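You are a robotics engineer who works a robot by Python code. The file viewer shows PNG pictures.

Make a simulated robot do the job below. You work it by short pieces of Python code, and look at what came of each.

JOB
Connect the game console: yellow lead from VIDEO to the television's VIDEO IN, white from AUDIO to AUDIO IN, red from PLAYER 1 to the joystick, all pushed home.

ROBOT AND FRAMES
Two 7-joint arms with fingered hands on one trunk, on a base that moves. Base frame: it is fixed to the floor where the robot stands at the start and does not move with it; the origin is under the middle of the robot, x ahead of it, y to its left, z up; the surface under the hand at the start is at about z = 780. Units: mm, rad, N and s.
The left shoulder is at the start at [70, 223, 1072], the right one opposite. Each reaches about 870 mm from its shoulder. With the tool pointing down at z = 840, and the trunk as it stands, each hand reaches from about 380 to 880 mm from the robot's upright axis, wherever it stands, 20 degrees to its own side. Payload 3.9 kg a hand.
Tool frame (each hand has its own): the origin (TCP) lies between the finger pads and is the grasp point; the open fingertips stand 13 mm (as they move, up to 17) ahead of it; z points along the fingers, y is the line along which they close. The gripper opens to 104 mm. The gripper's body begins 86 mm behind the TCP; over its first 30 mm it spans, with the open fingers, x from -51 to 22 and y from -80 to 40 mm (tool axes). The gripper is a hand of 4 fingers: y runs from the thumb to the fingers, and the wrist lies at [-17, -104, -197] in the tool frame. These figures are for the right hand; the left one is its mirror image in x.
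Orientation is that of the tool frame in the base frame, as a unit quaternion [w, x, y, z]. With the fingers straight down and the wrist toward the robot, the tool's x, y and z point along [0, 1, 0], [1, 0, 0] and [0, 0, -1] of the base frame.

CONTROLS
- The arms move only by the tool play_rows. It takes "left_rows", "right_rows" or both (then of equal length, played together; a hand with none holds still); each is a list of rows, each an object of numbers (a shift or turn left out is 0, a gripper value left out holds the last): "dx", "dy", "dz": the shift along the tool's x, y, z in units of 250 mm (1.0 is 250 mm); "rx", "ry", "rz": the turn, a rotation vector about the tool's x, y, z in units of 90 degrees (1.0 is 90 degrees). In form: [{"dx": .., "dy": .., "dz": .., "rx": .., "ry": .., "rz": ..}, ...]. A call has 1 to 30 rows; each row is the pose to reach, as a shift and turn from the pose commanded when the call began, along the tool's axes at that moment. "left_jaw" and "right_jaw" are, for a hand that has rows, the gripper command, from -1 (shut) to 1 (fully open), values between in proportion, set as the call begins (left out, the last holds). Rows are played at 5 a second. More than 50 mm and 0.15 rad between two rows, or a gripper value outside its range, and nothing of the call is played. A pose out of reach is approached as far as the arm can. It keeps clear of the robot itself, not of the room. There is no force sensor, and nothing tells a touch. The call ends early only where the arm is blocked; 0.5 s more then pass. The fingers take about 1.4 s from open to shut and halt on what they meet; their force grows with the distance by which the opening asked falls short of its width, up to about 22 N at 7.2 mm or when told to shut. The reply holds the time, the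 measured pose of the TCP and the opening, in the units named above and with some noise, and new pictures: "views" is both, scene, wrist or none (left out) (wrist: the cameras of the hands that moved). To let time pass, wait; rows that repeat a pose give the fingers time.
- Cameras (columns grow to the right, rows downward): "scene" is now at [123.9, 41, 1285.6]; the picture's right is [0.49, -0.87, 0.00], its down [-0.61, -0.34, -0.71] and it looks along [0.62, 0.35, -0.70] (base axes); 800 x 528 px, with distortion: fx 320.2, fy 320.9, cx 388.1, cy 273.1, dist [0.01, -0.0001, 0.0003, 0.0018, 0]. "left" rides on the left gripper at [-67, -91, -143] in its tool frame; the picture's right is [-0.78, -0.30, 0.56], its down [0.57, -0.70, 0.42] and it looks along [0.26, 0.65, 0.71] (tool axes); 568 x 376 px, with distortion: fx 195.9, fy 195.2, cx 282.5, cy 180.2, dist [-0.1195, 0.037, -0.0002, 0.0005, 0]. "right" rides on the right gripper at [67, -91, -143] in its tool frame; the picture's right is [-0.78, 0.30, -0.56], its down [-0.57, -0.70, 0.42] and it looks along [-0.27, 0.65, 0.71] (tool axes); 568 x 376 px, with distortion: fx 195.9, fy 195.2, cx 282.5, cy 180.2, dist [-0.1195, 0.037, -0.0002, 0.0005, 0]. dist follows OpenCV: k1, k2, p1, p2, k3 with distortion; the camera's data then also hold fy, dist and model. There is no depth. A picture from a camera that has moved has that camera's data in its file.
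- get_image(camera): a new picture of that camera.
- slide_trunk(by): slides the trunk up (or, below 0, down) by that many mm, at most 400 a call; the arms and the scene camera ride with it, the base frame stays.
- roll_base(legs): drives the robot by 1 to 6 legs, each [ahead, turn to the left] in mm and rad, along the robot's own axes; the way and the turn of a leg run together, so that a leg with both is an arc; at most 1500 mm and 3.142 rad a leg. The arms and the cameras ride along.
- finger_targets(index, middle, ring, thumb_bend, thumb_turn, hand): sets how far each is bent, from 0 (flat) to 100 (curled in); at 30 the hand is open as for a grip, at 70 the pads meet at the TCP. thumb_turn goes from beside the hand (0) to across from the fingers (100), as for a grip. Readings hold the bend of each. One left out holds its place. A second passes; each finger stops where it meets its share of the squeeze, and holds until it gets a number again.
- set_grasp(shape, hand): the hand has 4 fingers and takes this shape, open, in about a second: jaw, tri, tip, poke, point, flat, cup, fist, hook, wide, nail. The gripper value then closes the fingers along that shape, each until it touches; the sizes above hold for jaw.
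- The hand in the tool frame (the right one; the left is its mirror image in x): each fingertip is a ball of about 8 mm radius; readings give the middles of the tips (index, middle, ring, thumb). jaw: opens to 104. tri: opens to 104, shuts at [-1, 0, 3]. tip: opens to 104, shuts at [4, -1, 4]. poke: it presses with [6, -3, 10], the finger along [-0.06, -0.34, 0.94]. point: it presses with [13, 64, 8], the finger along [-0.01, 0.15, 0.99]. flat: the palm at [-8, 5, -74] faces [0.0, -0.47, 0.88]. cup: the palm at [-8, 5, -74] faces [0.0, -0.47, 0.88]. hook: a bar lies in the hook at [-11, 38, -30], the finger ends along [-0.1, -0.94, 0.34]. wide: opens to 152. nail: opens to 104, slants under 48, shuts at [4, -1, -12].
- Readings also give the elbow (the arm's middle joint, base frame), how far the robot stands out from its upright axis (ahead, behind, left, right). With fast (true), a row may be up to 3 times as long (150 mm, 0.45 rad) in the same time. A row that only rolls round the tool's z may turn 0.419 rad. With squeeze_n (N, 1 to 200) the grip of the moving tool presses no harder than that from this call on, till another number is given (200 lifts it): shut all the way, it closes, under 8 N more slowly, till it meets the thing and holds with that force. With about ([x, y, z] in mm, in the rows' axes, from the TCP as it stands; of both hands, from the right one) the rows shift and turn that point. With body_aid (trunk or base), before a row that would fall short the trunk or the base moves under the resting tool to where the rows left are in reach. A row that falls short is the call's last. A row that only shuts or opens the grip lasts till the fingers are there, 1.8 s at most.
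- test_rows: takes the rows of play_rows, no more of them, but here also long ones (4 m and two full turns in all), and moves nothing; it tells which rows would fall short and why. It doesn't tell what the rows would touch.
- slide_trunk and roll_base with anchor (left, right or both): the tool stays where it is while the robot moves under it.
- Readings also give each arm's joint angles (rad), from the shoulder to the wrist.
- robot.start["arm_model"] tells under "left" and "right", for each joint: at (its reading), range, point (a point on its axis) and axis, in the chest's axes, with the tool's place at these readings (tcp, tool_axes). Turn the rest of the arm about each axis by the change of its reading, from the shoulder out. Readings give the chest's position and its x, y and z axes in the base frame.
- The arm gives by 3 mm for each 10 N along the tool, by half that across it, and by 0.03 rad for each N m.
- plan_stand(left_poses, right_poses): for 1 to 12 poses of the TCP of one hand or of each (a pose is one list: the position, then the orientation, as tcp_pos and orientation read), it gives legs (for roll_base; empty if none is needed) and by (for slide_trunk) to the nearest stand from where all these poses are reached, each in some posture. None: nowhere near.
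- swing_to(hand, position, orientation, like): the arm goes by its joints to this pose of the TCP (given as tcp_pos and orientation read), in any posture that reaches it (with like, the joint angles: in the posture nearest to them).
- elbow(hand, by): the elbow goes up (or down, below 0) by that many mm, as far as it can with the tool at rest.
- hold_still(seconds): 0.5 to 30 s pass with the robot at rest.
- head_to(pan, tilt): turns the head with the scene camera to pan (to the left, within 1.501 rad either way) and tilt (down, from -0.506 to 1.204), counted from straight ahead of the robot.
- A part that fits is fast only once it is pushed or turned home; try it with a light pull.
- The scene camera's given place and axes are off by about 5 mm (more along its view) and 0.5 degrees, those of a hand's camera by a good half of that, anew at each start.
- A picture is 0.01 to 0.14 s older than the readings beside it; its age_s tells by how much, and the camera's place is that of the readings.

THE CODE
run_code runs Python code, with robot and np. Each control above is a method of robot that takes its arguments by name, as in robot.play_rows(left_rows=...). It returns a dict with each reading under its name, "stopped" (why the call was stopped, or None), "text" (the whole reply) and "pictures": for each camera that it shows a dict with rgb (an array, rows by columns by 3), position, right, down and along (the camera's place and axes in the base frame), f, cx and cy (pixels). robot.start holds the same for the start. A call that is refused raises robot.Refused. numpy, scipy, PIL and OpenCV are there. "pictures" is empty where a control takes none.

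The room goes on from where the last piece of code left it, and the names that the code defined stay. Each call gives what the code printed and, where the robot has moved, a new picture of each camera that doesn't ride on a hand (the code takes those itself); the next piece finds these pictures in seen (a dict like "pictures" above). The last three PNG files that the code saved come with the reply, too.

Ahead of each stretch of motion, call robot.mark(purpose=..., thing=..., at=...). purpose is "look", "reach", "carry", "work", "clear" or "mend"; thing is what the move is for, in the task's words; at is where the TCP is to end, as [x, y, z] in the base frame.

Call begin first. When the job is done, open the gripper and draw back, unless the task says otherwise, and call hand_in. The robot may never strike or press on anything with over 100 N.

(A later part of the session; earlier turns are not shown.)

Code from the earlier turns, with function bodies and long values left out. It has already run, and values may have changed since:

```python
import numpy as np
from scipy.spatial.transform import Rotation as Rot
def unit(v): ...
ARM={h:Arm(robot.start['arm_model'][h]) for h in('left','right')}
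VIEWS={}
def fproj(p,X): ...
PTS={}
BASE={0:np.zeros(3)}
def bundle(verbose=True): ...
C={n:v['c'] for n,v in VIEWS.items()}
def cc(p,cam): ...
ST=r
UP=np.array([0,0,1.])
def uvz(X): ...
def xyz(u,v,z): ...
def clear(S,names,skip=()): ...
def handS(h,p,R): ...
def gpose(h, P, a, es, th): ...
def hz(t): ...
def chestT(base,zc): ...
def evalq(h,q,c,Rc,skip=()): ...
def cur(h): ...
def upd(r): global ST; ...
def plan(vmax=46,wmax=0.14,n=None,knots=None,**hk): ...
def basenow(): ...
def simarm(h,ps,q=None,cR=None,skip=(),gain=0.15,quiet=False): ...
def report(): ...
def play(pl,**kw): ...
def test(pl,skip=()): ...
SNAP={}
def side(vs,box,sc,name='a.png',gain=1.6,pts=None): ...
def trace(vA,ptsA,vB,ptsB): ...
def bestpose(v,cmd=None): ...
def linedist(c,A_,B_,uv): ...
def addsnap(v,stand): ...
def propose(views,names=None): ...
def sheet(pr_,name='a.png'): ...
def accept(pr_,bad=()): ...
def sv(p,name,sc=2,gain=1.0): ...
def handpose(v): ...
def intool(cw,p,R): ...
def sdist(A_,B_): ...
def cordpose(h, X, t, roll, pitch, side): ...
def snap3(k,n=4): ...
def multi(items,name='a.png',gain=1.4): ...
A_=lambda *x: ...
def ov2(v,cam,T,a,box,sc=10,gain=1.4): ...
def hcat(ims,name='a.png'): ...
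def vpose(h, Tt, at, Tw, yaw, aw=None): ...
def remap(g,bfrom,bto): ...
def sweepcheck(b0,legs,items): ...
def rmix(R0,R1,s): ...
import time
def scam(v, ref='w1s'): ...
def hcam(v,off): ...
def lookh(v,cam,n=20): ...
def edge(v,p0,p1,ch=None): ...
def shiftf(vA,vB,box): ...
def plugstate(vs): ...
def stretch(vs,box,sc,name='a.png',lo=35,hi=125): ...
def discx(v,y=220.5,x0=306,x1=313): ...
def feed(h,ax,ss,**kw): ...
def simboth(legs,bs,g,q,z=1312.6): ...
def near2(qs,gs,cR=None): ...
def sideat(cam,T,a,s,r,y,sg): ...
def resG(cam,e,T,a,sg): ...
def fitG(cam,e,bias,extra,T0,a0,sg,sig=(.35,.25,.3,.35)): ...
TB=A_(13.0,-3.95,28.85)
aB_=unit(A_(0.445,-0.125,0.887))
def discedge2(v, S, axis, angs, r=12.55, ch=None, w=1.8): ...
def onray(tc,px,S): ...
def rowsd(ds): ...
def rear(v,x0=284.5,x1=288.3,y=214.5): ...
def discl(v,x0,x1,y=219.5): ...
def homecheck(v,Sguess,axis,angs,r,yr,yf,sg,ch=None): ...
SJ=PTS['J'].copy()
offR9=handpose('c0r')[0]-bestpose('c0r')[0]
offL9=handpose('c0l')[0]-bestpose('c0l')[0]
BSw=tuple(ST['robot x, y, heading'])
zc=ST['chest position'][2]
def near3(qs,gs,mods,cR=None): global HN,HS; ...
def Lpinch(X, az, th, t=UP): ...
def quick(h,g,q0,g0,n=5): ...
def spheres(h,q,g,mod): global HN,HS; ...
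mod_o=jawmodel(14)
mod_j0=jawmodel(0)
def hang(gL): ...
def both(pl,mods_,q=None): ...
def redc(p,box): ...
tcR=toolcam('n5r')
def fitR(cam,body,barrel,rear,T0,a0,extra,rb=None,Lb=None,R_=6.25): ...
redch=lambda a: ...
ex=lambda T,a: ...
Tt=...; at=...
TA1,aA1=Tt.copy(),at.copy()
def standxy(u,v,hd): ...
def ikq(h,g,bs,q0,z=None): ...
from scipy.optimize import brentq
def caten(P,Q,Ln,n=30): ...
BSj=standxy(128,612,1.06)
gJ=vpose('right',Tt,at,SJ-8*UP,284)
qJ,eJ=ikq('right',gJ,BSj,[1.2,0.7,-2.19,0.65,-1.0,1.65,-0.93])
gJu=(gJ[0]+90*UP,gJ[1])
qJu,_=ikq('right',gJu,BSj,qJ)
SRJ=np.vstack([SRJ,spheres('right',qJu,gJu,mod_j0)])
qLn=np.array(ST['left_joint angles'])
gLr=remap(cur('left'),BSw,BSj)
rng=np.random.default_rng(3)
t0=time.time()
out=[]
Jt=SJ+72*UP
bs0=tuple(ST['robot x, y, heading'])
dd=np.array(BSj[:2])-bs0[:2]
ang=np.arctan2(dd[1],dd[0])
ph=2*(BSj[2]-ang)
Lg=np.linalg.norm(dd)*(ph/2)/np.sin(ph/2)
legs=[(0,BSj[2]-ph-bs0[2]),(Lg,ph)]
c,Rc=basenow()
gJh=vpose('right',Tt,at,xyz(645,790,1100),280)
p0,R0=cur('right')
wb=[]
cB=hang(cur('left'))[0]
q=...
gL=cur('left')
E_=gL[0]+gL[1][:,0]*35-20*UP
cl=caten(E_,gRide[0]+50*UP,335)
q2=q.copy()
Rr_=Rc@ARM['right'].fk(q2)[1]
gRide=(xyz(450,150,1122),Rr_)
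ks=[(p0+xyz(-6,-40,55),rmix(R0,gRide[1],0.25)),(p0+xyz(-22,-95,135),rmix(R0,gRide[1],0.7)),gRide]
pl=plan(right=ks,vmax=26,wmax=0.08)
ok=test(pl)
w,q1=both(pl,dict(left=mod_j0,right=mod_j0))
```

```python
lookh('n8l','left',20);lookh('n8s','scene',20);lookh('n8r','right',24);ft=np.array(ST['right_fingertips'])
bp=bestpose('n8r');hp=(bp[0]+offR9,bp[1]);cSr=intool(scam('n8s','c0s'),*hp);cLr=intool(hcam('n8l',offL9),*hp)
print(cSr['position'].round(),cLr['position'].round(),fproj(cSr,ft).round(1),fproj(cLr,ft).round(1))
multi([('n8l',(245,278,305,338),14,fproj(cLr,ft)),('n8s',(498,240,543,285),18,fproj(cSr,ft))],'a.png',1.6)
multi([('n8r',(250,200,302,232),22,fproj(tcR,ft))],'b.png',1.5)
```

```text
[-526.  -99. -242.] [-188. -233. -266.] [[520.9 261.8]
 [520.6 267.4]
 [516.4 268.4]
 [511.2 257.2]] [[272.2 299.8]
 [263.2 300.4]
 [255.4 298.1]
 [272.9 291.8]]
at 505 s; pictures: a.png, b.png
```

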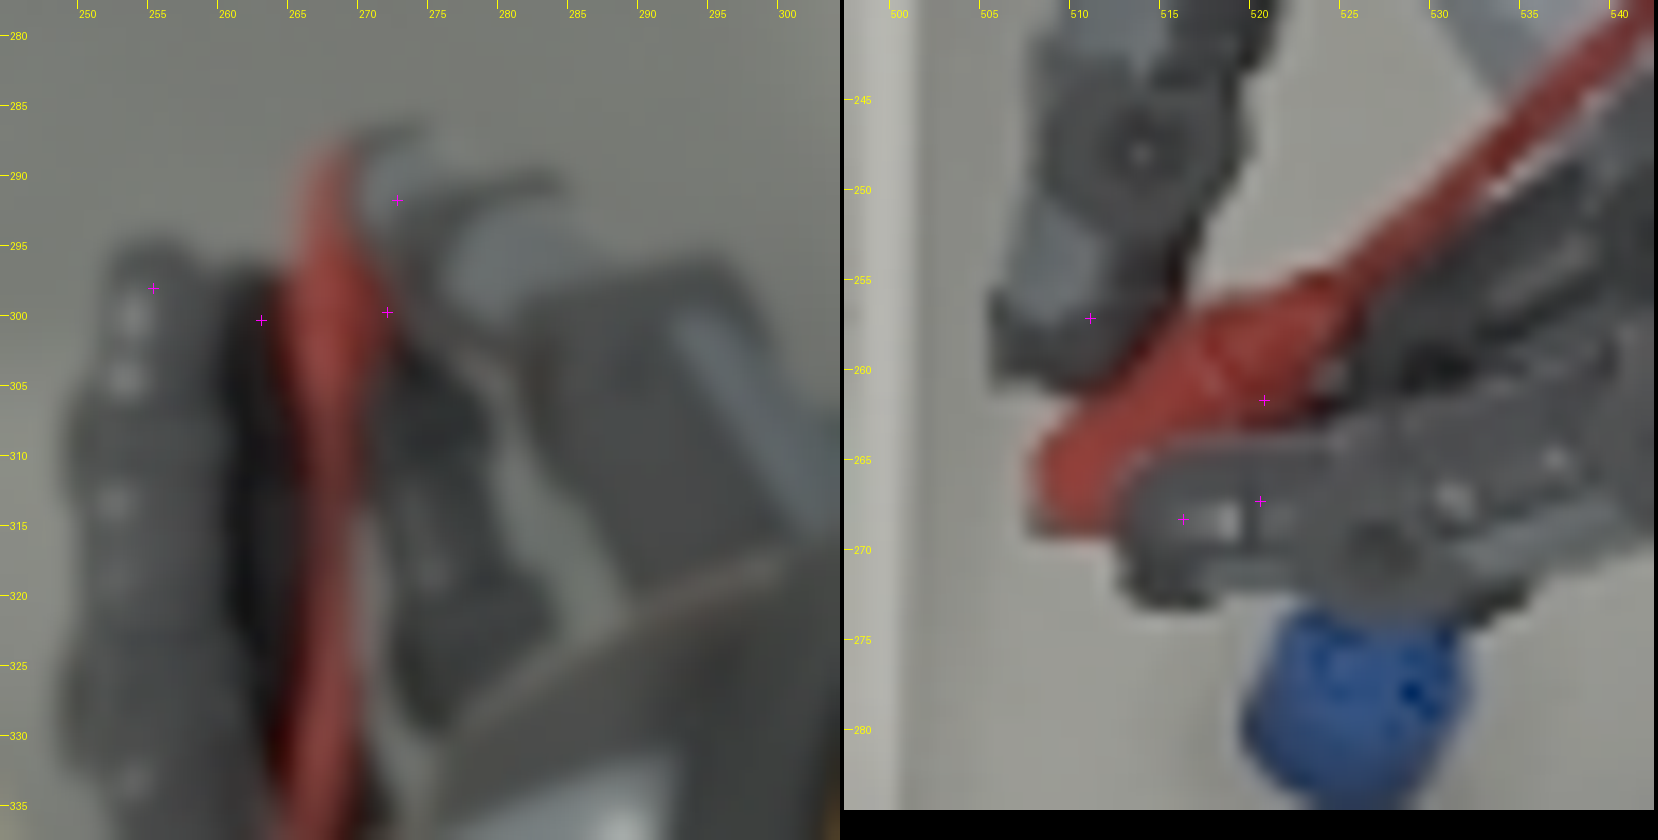

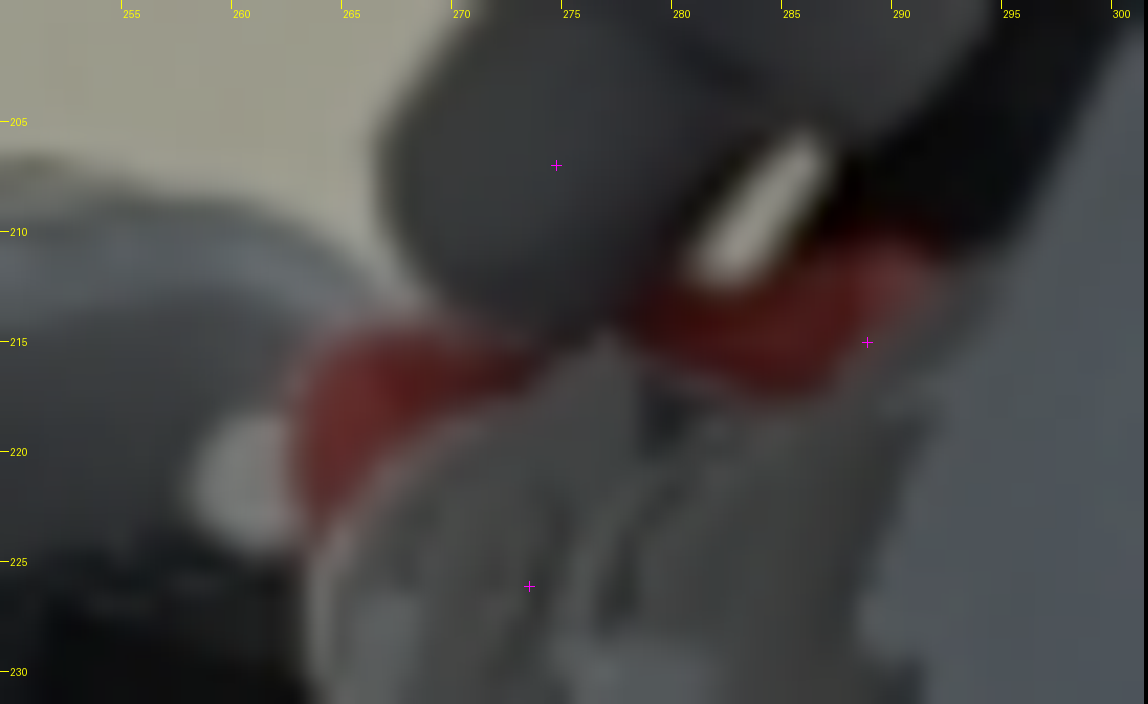

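```python
v='n8r';E={}
E['tip']=edge(v,(255,221.7),(260.5,221.7));E['btop']=edge(v,(261,215.5),(261,221));E['bbot']=edge(v,(261,222),(261,227.5))
E['front']=edge(v,(260.5,217),(266,217),redch);E['front2']=edge(v,(260,221.5),(265,221.5),redch);E['top266']=edge(v,(267,211.5),(267,217),redch)
E['top282']=edge(v,(282,211),(282,215));E['top286']=edge(v,(288.5,207.5),(288.5,213),redch)
for k in E: print(k,E[k].round(2))
ex=lambda T,a:np.r_[(fproj(cSr,T-42*a)-[520.2,260.0])/0.7,(fproj(cSr,T-14*a)-[510.5,266.4])/0.5,(fproj(cSr,T-54*a)-[525.0,256.3])/1.0,linedist(cLr,T,T-40*a,A_(268,300))/0.6,linedist(cLr,T,T-40*a,A_(267.7,310))/0.6]
Tt,at=fitR(tcR,[E[k] for k in('front','front2','top266','top282','top286')],[E['tip'],E['btop'],E['bbot']],[],TA1,aA1,ex,rb=2.7,Lb=8.4)
print('point30',Tt-30*at)
def fingerrel(T,a,ft):
    for nm,f in zip(('index','mid','ring','thumb'),ft):
        w=f-T;s=-(w@a);p=w+s*a;n_=unit(np.cross(a,[0,1,0]));m_=np.cross(n_,a);print(nm,'s',round(s,1),'n',round(p@n_,1),'m',round(p@m_,1),'d',round(np.linalg.norm(p),1))
fingerrel(Tt,at,ft);print('white');fingerrel(TB,aB_,np.array(SNAP['b1']['st']['right_fingertips']));print('white at 22 N',SNAP['b4']['st']['right_fingertips'])
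hcat([ov2('n8l',cLr,Tt,at,(252,280,285,320),14,1.5),ov2('n8s',cSr,Tt,at,(500,245,535,280),16,1.5),ov2('n8r',tcR,Tt,at,(252,203,298,232),16,1.3)])
```

```text
tip [258.41 221.7 ]
btop [261.   218.46]
bbot [261.   224.34]
front [263.17 217.  ]
front2 [262.7 221.5]
top266 [267.   214.38]
top282 [282.   212.29]
top286 [288.5  210.79]
[ 8.12 -1.68 32.1 ] [ 0.38 -0.07  0.92] th 67.4 rb 2.7 Lb 8.4 res [ 0.   0.2 -0.4 -1.4  1.1 -0.3  1.5  0.7  0.  -1.1  0.6  0.8 -0.5 -0.6  0.2 -0.8  0.   0. ] sd [ 0.4  0.5  0.6  0.9  0.8  3.  10. ]
point30 [-3.38  0.29  4.46]
index s 27.6 n -9.6 m 7.4 d 12.1
mid s 33.7 n 6.8 m 9.1 d 11.3
ring s 44.0 n 22.9 m 0.3 d 22.9
thumb s 29.2 n -4.7 m -11.1 d 12.0
white
index s 26.4 n -6.5 m 10.4 d 12.3
mid s 33.6 n 9.4 m 6.0 d 11.1
ring s 44.2 n 26.0 m 0.8 d 26.0
thumb s 28.3 n -0.3 m -13.4 d 13.4
white at 22 N [[8.7, 10.4, 4.4], [-11.3, 5.0, 3.5], [-28.9, 1.3, 0.8], [-2.4, -10.2, 2.0]]
at 505 s; pictures: a.png
```

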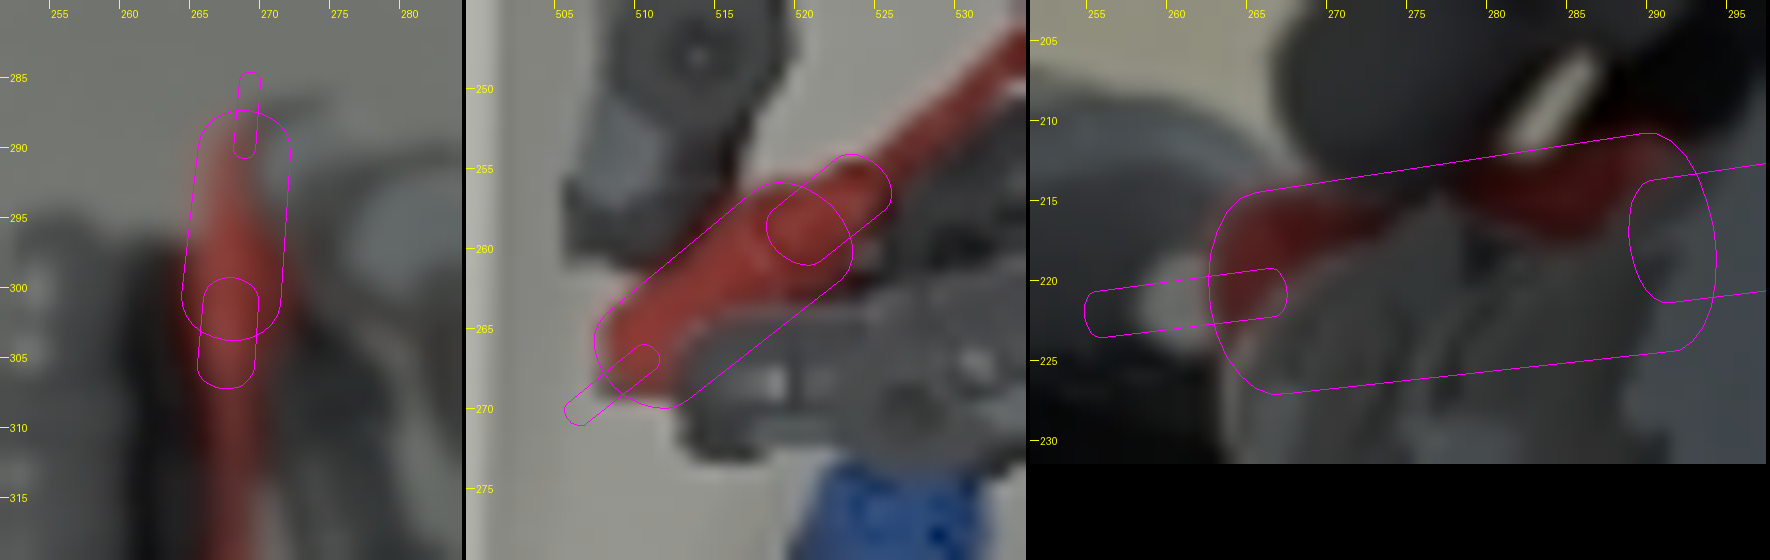

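```python
TA1,aA1=Tt.copy(),at.copy()
bs0=tuple(ST['robot x, y, heading']);print(bs0)
robot.mark(purpose='carry',thing='red lead to the joystick',at=[float(x) for x in remap(cur('right'),bs0,BSj)[0].round()])
r=upd(robot.roll_base(legs=[[0,0.618],[204,0.31]]));print(r['stopped']);report();print(ST['right_fingertips'],ST['left_fingertips'])
snap3('o0',6);lookh('o0f','right',12)
sv(SNAP['o0l']['p'],'a.png',2,1.2);sv(SNAP['o0r']['p'],'b.png',2,1.2);side(['n8r','o0f'],(245,197,303,237),10,'c.png',1.4)
```

```text
(-45.0, 460.3, 0.132)
None
left [ 490.2  956.8 1305.2] w 0.1 q [ 1.87  0.42 -1.12  1.43 -1.78  1.66 -0.04] elbow [92.4, 1022.7, 1434.9] arm (366.1, 'wall', 'fore') hand (291.1, 'wall', 'thumb')
right [ 588.6  831.5 1123.6] w 2.5 q [ 1.72  1.56 -1.89  1.68 -1.21  1.75 -0.57] elbow [588.6, 560.1, 1423.2] arm (143.6, 'wall', 'fore') hand (102.6, 'TV', 'index')
t 518.1 chest [81.0, 613.9, 1313.8] [80.1, 612.8, 1.055]
[[6.6, 7.5, 3.4], [-11.1, 8.6, 3.6], [-29.9, 1.5, 0.4], [-0.3, -11.3, 3.1]] [[-7.3, 2.8, 3.6], [11.4, 3.8, 5.1], [29.6, 0.7, -0.3], [1.2, -6.2, 3.9]]
at 519 s; pictures: scene, a.png, b.png, c.png
```

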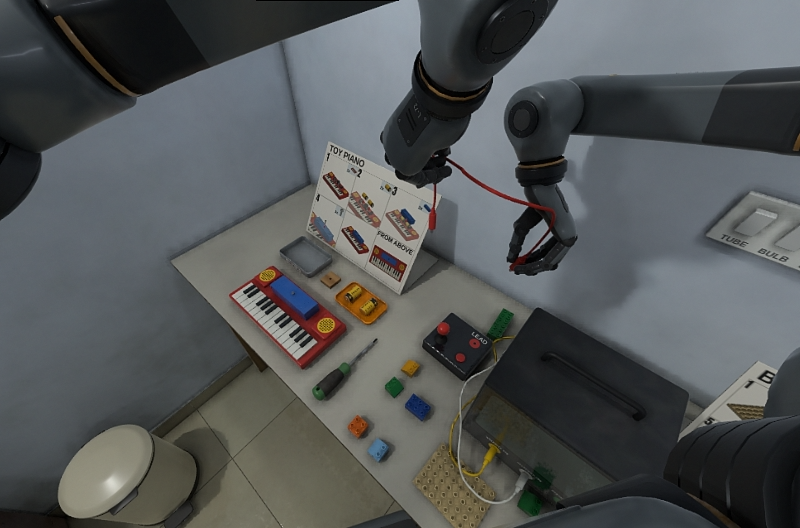

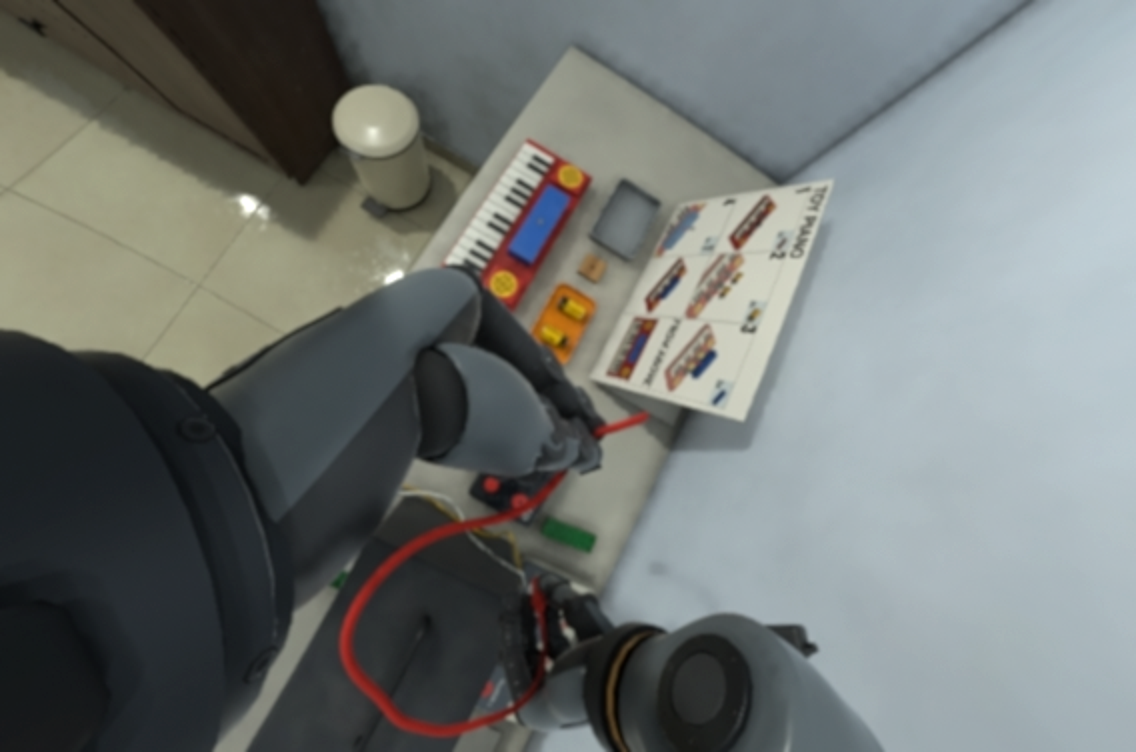

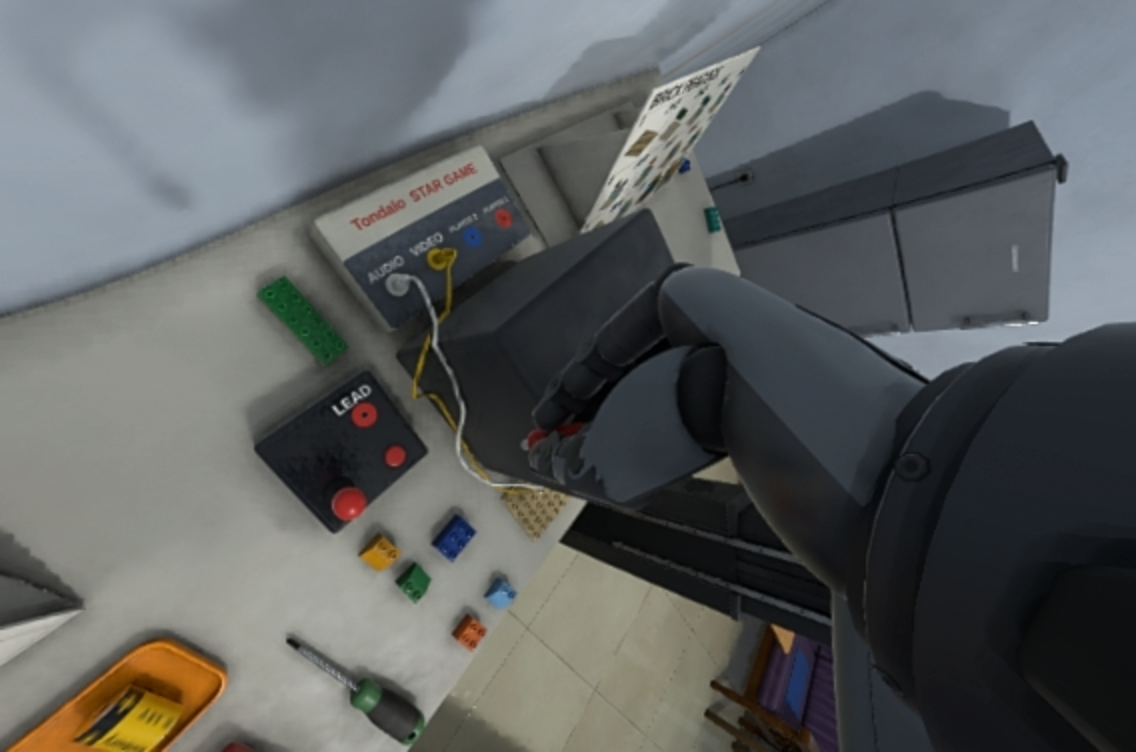

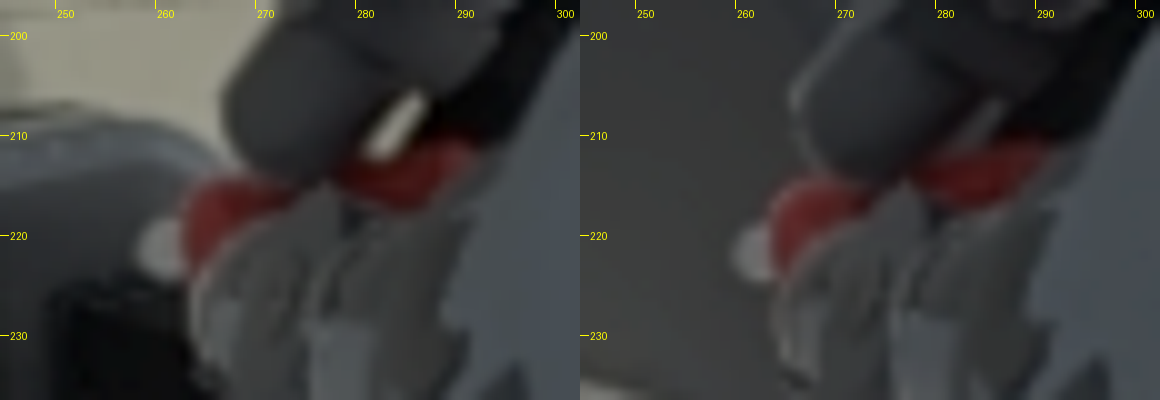

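```python
def tipx(v):
    return edge(v,(256.5,221.9),(261.7,221.9))[0].round(2),edge(v,(261,220),(266,220),redch)[0].round(2),edge(v,(268,211.5),(268,217),redch)[1].round(2),edge(v,(288.5,207.5),(288.5,213),redch)[1].round(2)
lookh('o1r','right',16);lookh('o1s','scene',10);lookh('o1l','left',10);lookh('o2r','right',16)
for v in('n7r','n8r','o0f','o1r','o2r'): print(v,tipx(v))
ft=np.array(ST['right_fingertips']);bp=bestpose('o1r')
cSr2=intool(cc(SNAP['o1s']['p'],'scene'),*bp);print(fproj(cSr2,ft).round(1))
side(['n8s','o1s'],(500,245,535,280),18,'a.png',1.6);side(['n8l','o1l'],(252,280,285,320),16,'b.png',1.6);side(['n8r','o2r'],(252,203,298,232),16,'c.png',1.6)
```

```text
n7r (np.float64(258.41), np.float64(262.72), np.float64(214.28), np.float64(210.81))
n8r (np.float64(258.41), np.float64(262.69), np.float64(214.25), np.float64(210.79))
o0f (np.float64(259.95), np.float64(263.57), np.float64(214.49), np.float64(210.69))
o1r (np.float64(259.94), np.float64(263.54), np.float64(214.47), np.float64(210.67))
o2r (np.float64(259.94), np.float64(263.54), np.float64(214.41), np.float64(210.73))
[[521.2 261.7]
 [520.6 266.7]
 [516.7 268.2]
 [511.1 257.4]]
at 519 s; pictures: a.png, b.png, c.png
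```

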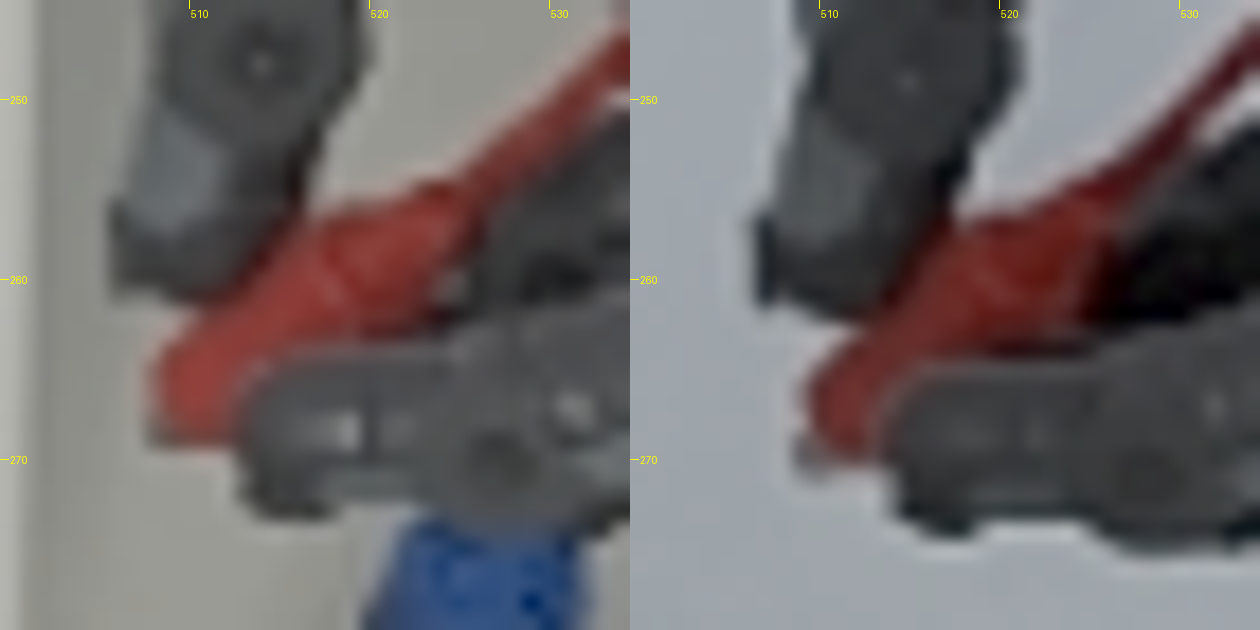

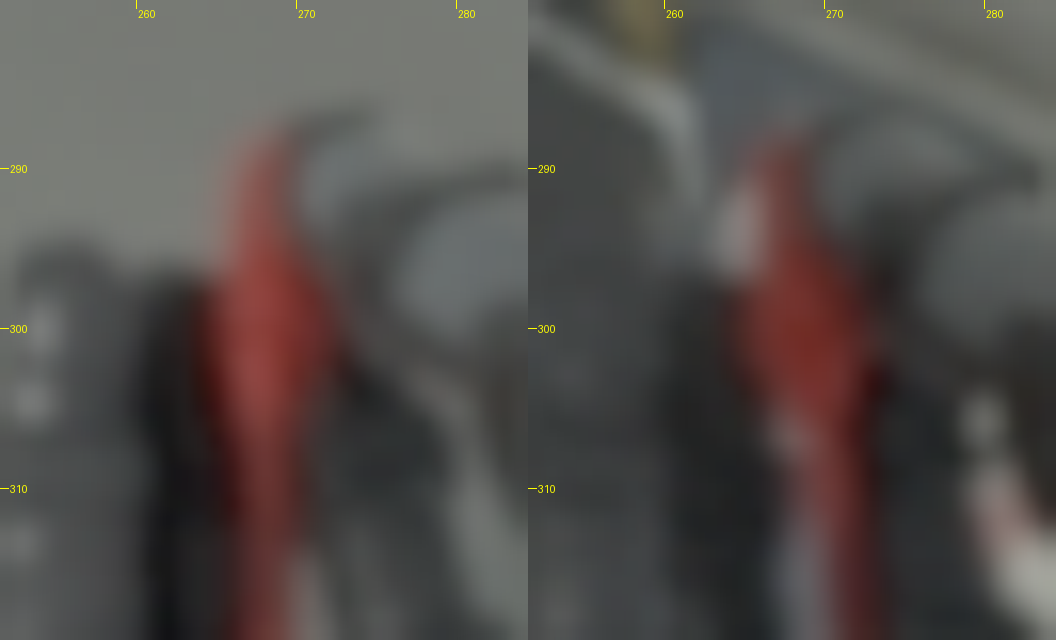

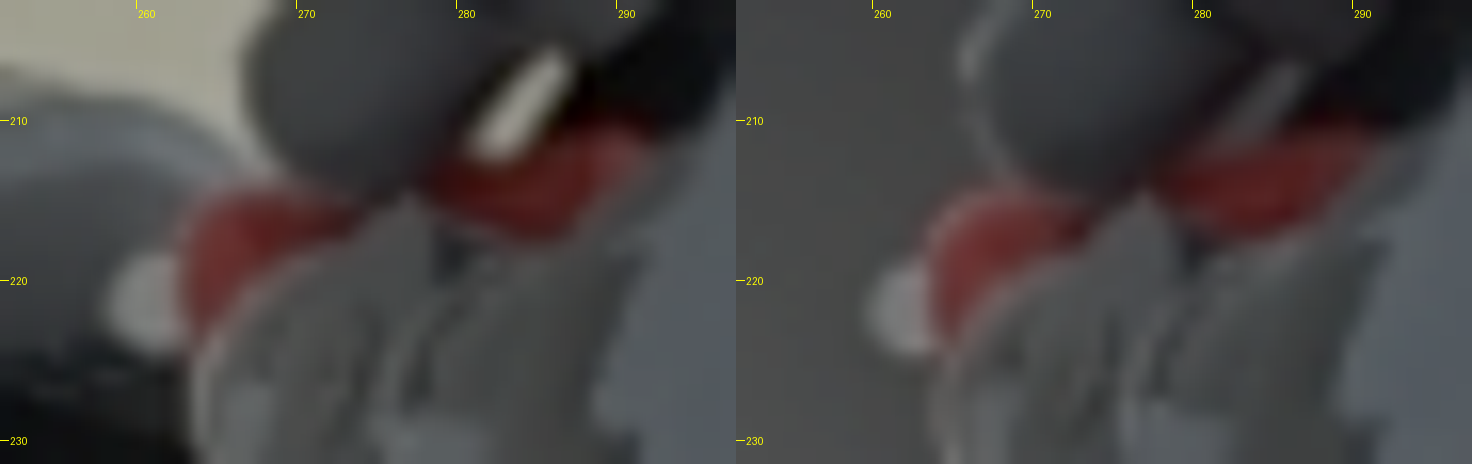

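```python
sh=shiftf('n8s','o1s',(517,265,535,272));sh2=shiftf('n8s','o1s',(508,244,518,256));print(sh,sh2)
v='o2r';E={}
E['tip']=edge(v,(256.5,221.9),(261.7,221.9));E['btop']=edge(v,(262,216),(262,221));E['bbot']=edge(v,(262,222),(262,227.5))
E['front']=edge(v,(261.5,217),(266.5,217),redch);E['front2']=edge(v,(261,221.5),(266,221.5),redch);E['top266']=edge(v,(268,211.5),(268,217),redch)
E['top282']=edge(v,(282,210),(282,215),redch);E['top286']=edge(v,(288.5,207.5),(288.5,213),redch)
for k in E: print(k,E[k].round(2))
s0=A_(1.0,0.4)
ex=lambda T,a:np.r_[(fproj(cSr,T-42*a)+s0-[521.2,259.8])/0.7,(fproj(cSr,T-14*a)+s0-[512.0,267.0])/0.5,(fproj(cSr,T-54*a)+s0-[525.8,256.0])/1.0,(fproj(cSr,T-6.5*a)+s0-[510.0,269.6])/0.7,linedist(cLr,T,T-40*a,A_(268.3,300))/0.6,linedist(cLr,T,T-40*a,A_(269.6,307))/0.8]
Tt,at=fitR(tcR,[E[k] for k in('front','front2','top266','top282','top286')],[E['tip'],E['btop'],E['bbot']],[],TA1,aA1,ex,rb=2.7,Lb=8.4)
fingerrel(Tt,at,ft)
hcat([ov2('o1l',cLr,Tt,at,(252,280,285,320),14,1.5),ov2('o1s',{**cSr,'cx':cSr['cx']+1,'cy':cSr['cy']+.4},Tt,at,(500,245,535,280),16,1.5),ov2('o2r',tcR,Tt,at,(252,203,298,232),16,1.3)])
print(BASE.keys() if hasattr(BASE,'keys') else len(BASE))
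for v in ['o0s','o0l','o0r']: print(addsnap(v,10))
pp_=propose(['o0s','o0l','o0r']);sheet(pp_,'c.png')
for i,(v,n,u,w,sg,rp) in enumerate(pp_): print(i,v,n,(np.array([u,w])-fproj(cc(VIEWS[v]['p'],VIEWS[v]['cam']),PTS[n])).round(1),end='; ')
```

```text
[0.23 0.3 ] [0.86 1.2 ]
tip [259.94 221.9 ]
btop [262.   219.32]
bbot [262.   224.56]
front [264.01 217.  ]
front2 [263.47 221.5 ]
top266 [268.   214.41]
top282 [282.   212.19]
top286 [288.5  210.73]
[ 6.03 -0.82 32.33] [ 0.32 -0.03  0.95] th 71.5 rb 2.7 Lb 8.4 res [ 0.6  0.3  0.6 -1.   0.4 -0.8 -0.7 -0.2  0.1 -1.3 -0.   1.2 -0.3 -1.1 -0.5  0.3  0.5 -1.1  0.   0. ] sd [ 0.4  0.4  0.5  0.9  0.8  3.  10. ]
index s 27.5 n -9.7 m 7.4 d 12.2
mid s 33.0 n 7.1 m 8.3 d 11.0
ring s 41.8 n 23.9 m 1.0 d 23.9
thumb s 29.4 n -3.3 m -11.4 d 11.9
dict_keys([0, 2, 3, 4, 5, 6, 7, 8, 9])
0
0
4
0 o0s J [0.3 0.8]; 1 o0s knob [0.4 0.9]; 2 o0s ybr [0.5 0.5]; 3 o0s bbr [0.9 1.2]; 4 o0s gbr [0.3 0.9]; 5 o0s obr [0.6 1.4]; 6 o0l P1 [1.4 0.3]; 7 o0l J [-0.1  1.9]; 8 o0r P1 [-0.1  0.3]; 9 o0r P2 [0.2 0.5]; 10 o0r V [2.5 0.8]; 11 o0r A [1.9 0.3]; 12 o0r J [0.2 0.5]; 13 o0r knob [0.4 0.5]; 14 o0r ybr [0.6 1.3]; 15 o0r bbr [ 0.7 -0. ]; 16 o0r gbr [0.7 0.7]; 17 o0r obr [ 0.5 -0. ];
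at 519 s; pictures: a.png, c.png
```

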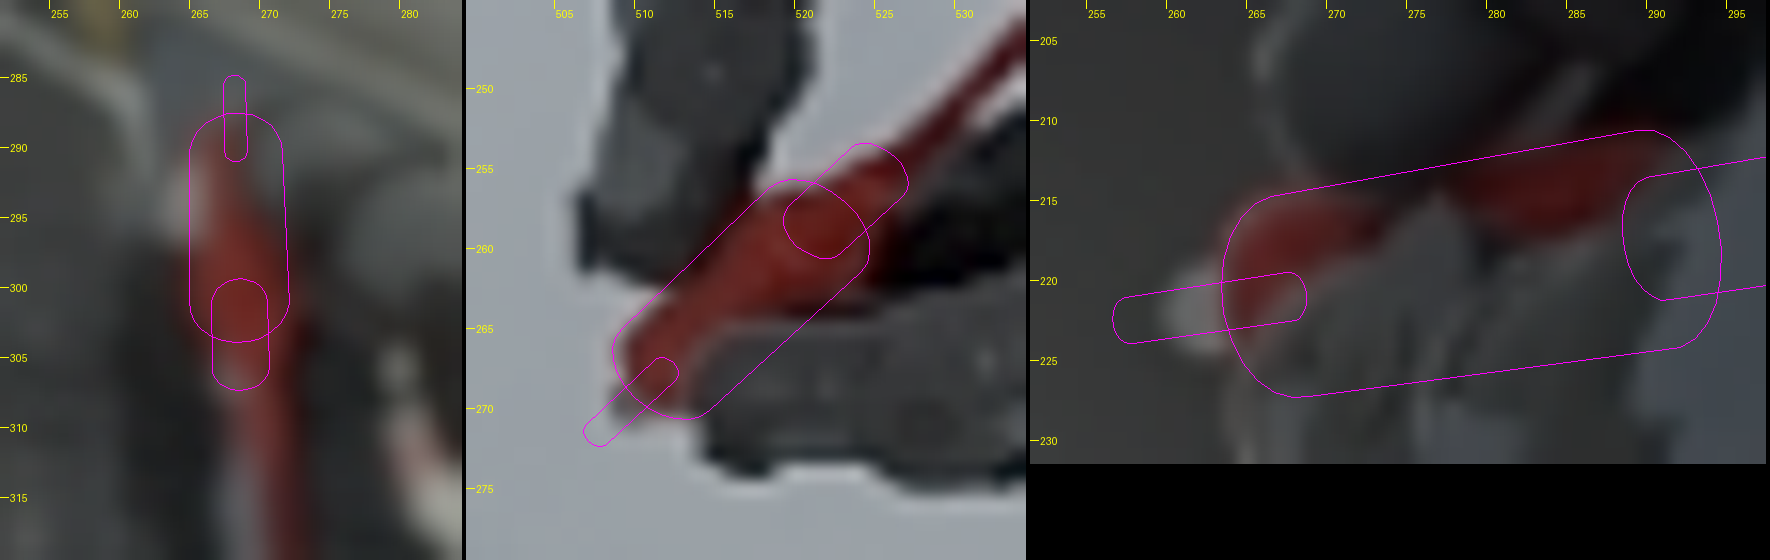

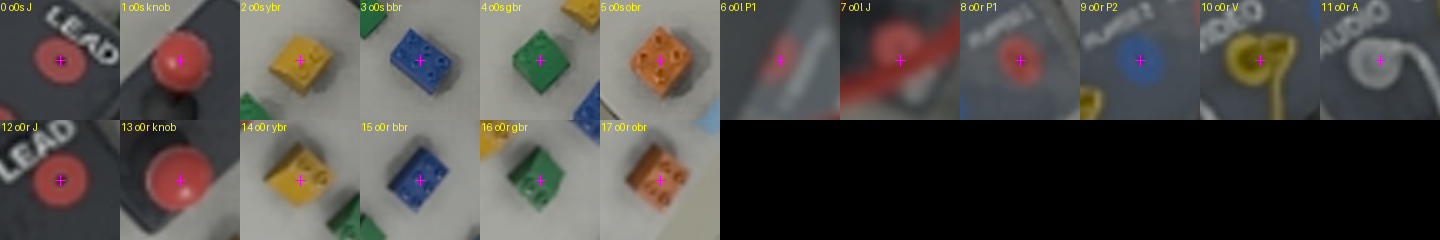

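```python
TA1,aA1=Tt.copy(),at.copy()
accept(pp_,bad=(6,7,10,11));t0=time.time();bundle(False);print(time.time()-t0,BASE[10],{k:uvz(PTS[k]).round(1) for k in('A','P1','J','knob')})
offR=handpose('o0r')[0]-bestpose('o0r')[0];offL=handpose('o0l')[0]-bestpose('o0l')[0];print(offR,offL,Rot.from_matrix(handpose('o0r')[1]@bestpose('o0r')[1].T).as_rotvec()*1e3)
SP=PTS['P1'].copy();SJ=PTS['J'].copy();BSj=tuple(ST['robot x, y, heading'])
u,v=fproj(VIEWS['o0r']['c'],SJ).round().astype(int);u2,v2=fproj(VIEWS['o0s']['c'],SJ).round().astype(int)
multi([('o2r',(u-14,v-14,u+14,v+14),20,None),('o1s',(u2-14,v2-14,u2+14,v2+14),20,None)],'a.png',1.2);multi([('o1s',(400,290,560,520),5,None)],'b.png',1.3)
```

```text
86.03334546089172 [-0.72  1.81 -2.21] {'A': array([745.7, 683.6, 821.9]), 'P1': array([745.6, 503.2, 821.9]), 'J': array([652.7, 798.3, 819.9]), 'knob': array([607.8, 867.3, 869.2])}
[1.2  0.12 0.04] [1.4  0.72 0.  ] [-0.65 -0.23 -2.13]
at 519 s; pictures: a.png, b.png
```

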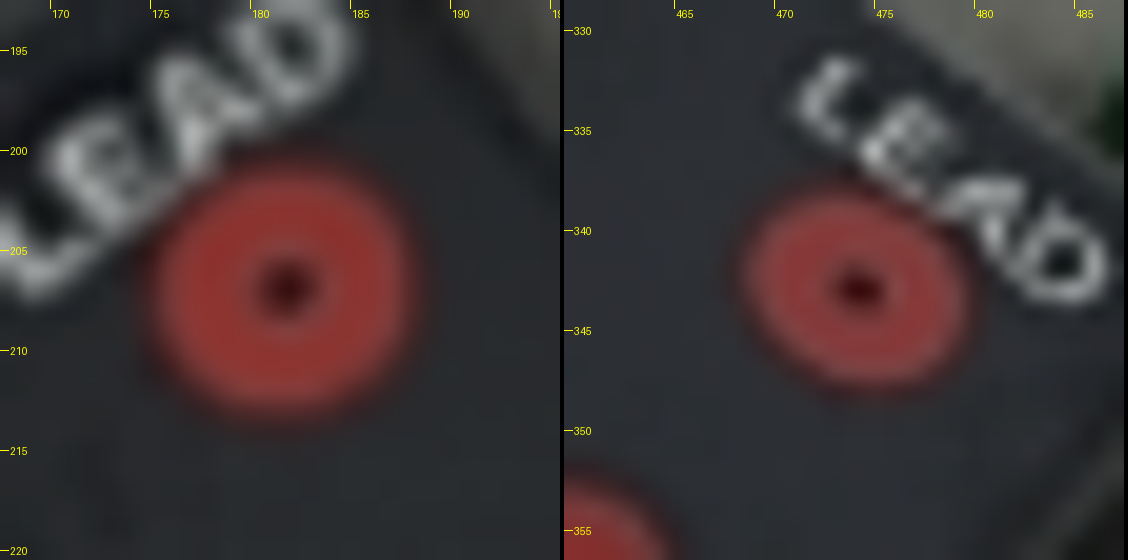

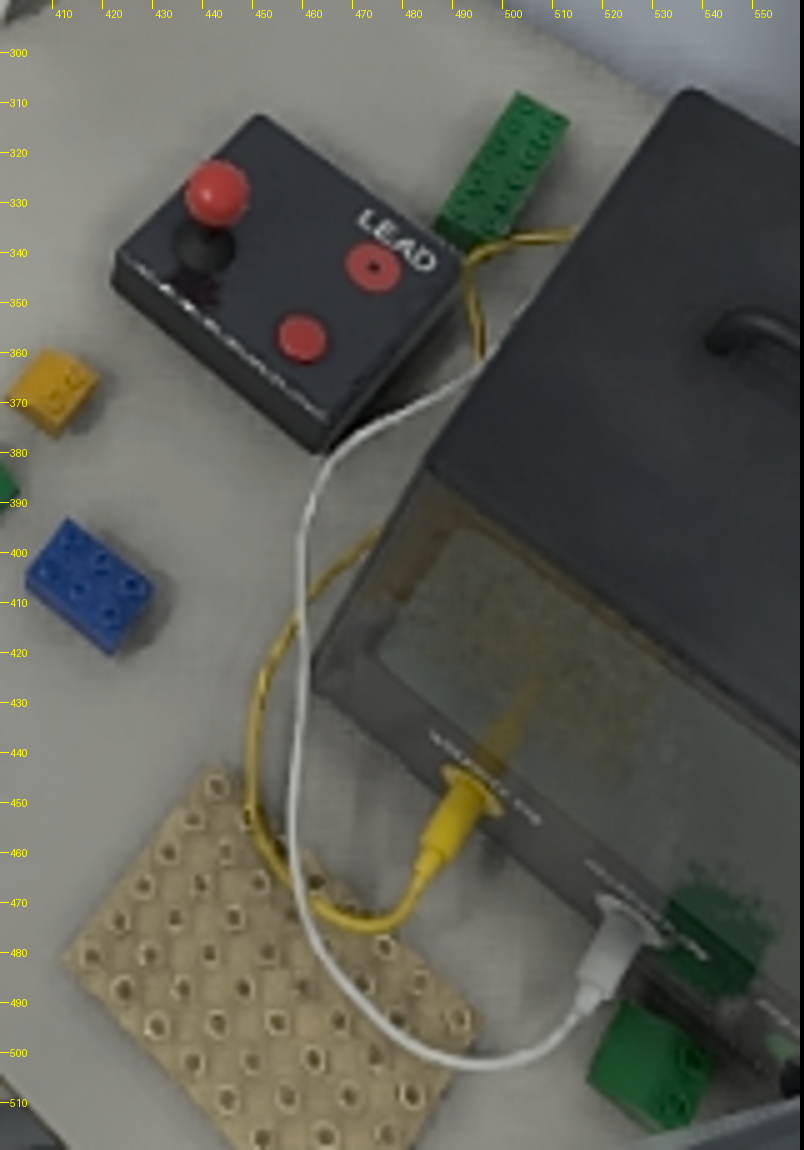

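```python
C['o0r']=VIEWS['o0r']['c'];C['o0s']=VIEWS['o0s']['c'];C['o0l']=VIEWS['o0l']['c']
multi([('o2r',(170,110,290,260),7,None)],'a.png',1.4);multi([('o1l',(190,230,290,320),9,None)],'b.png',1.5)
```

```text
at 519 s; pictures: a.png, b.png
```

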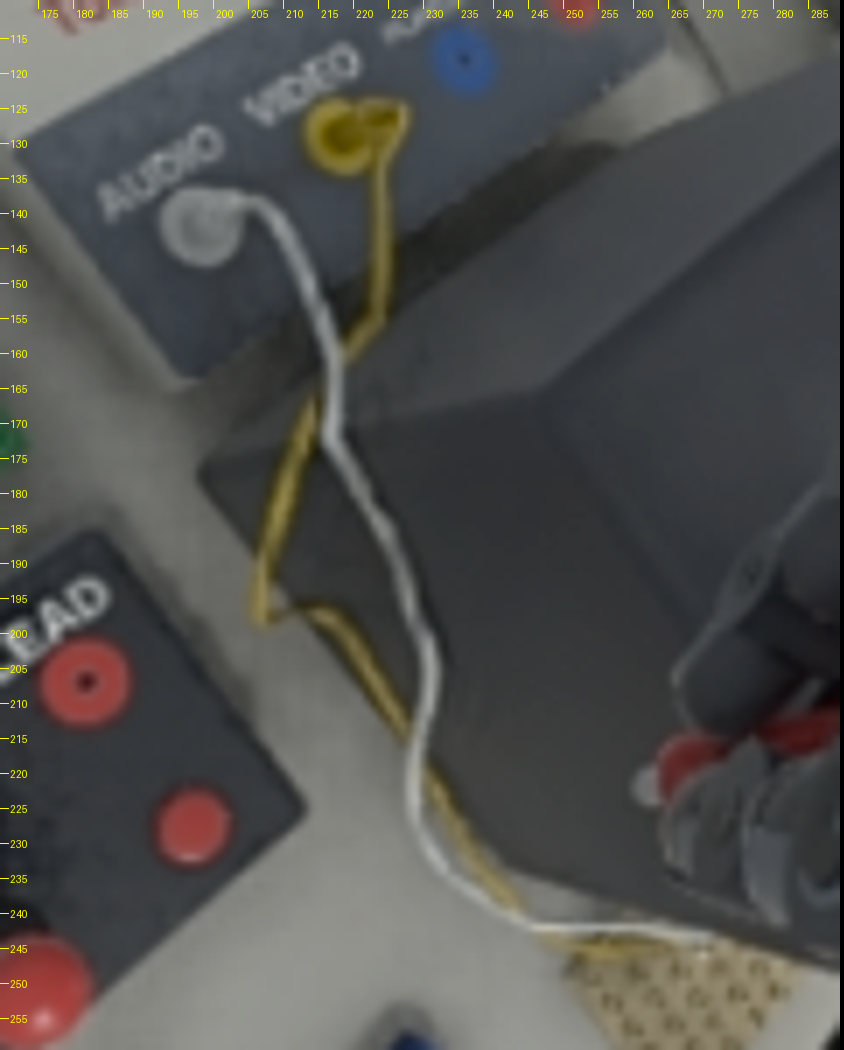

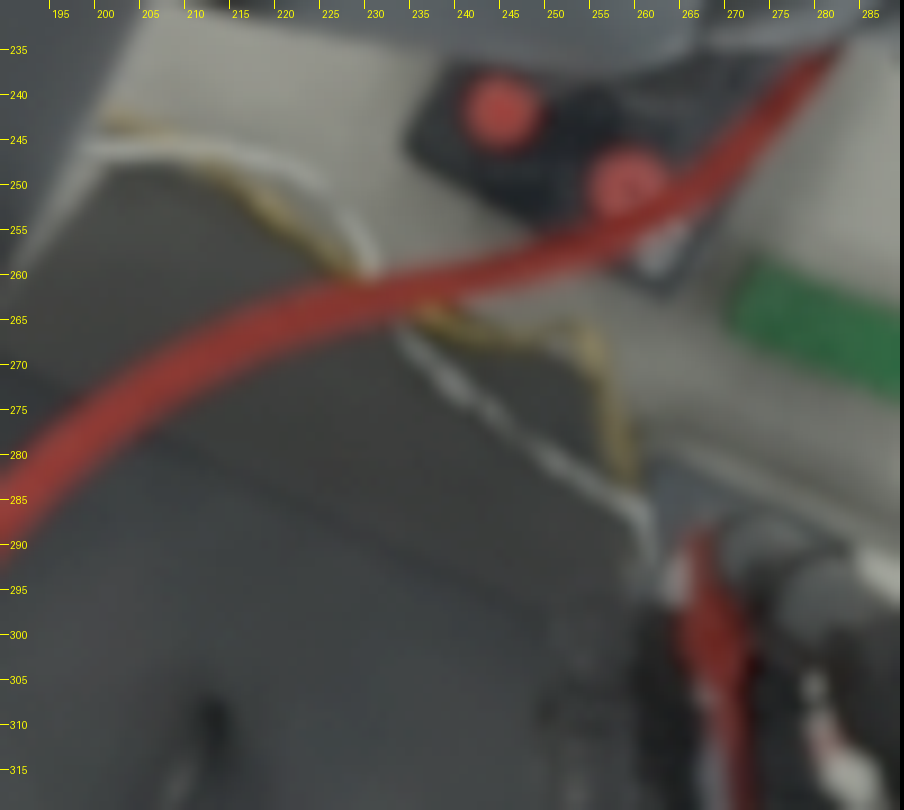

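```python
wR=[(207,139),(211,145),(215,155),(217,165),(217,173),(222,182),(227,192),(230.5,202),(230.5,210),(228.5,220),(229.5,229),(234,236),(243,241.5)]
wL=[(263,297),(262,292),(260.5,286),(251,280.5),(241,273.5),(234.5,267.5),(231,260),(228,253),(222,248.5),(212,246),(200,246)]
yR=[(224,135),(224,147),(223,156),(214,167),(210,178),(207.5,190),(207,198),(214,196.5),(220,201),(226,211),(236,229)]
yL=[(262,300),(260,290),(259.3,283),(257,274),(254.5,267),(246,267.5),(237,264.5),(228,258),(218,251),(208,245)]
wS=[(520,345),(495,362),(480,369),(467,377),(461,390),(459.5,410),(459,440)];yS=[(520,336),(513,336.5),(500,337.5),(493,342),(494.5,352),(496,360),(476,395),(460,412)]
tw=trace('o0r',wR,'o0l',wL);ty=trace('o0r',yR,'o0l',yL);tw2=trace('o0r',wR,'o0s',wS);ty2=trace('o0r',yR,'o0s',yS)
print(np.c_[uvz(tw[:,:3]),tw[:,3],uvz(tw2[:,:3]),tw2[:,3]].round(0));print(np.c_[uvz(ty[:,:3]),ty[:,3],uvz(ty2[:,:3]),ty2[:,3]].round(0))
```

```text
[[739. 659. 816.   2. 740. 674. 850.  23.]
 [725. 678. 858.   1. 725. 680. 861.  20.]
 [707. 701. 897.   0. 704. 690. 872.  13.]
 [692. 718. 918.   0. 686. 702. 879.   6.]
 [682. 730. 925.   0. 674. 713. 880.   0.]
 [663. 733. 925.   0. 654. 718. 886.   0.]
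 [639. 732. 913.   0. 632. 723. 890.   0.]
 [613. 732. 894.   0. 611. 730. 888.   0.]
 [592. 735. 873.   0. 595. 738. 881.   0.]
 [488. 694. 659.   0. 576. 751. 867.   0.]
 [536. 749. 816.   0. 508. 734. 755.   0.]
 [539. 764. 866.   1. 528. 758. 844.   0.]
 [514. 757. 869.   0. 513. 756. 866.   0.]]
[[ 728.  653.  884.   10.  730.  672.  919.   35.]
 [ 711.  683.  913.    4.  711.  685.  916.   24.]
 [ 700.  702.  926.    0.  698.  696.  914.   16.]
 [ 689.  717.  896.    0.  690.  717.  898.    3.]
 [ 676.  734.  890.    0.  676.  735.  892.    0.]
 [ 608.  683.  648.    0.  661.  752.  888.    0.]
 [ 649.  762.  886.    0.  647.  760.  879.    0.]
 [ 630.  737.  843.    0.  633.  739.  853.    0.]
 [ 648.  766.  953.    0.  624.  742.  876.    0.]
 [ 589.  738.  851.    0.  582.  732.  831.    0.]
 [ 618.  790. 1009.    0.  519.  734.  807.    0.]]
at 519 s; pictures: none, as the robot has not moved
```

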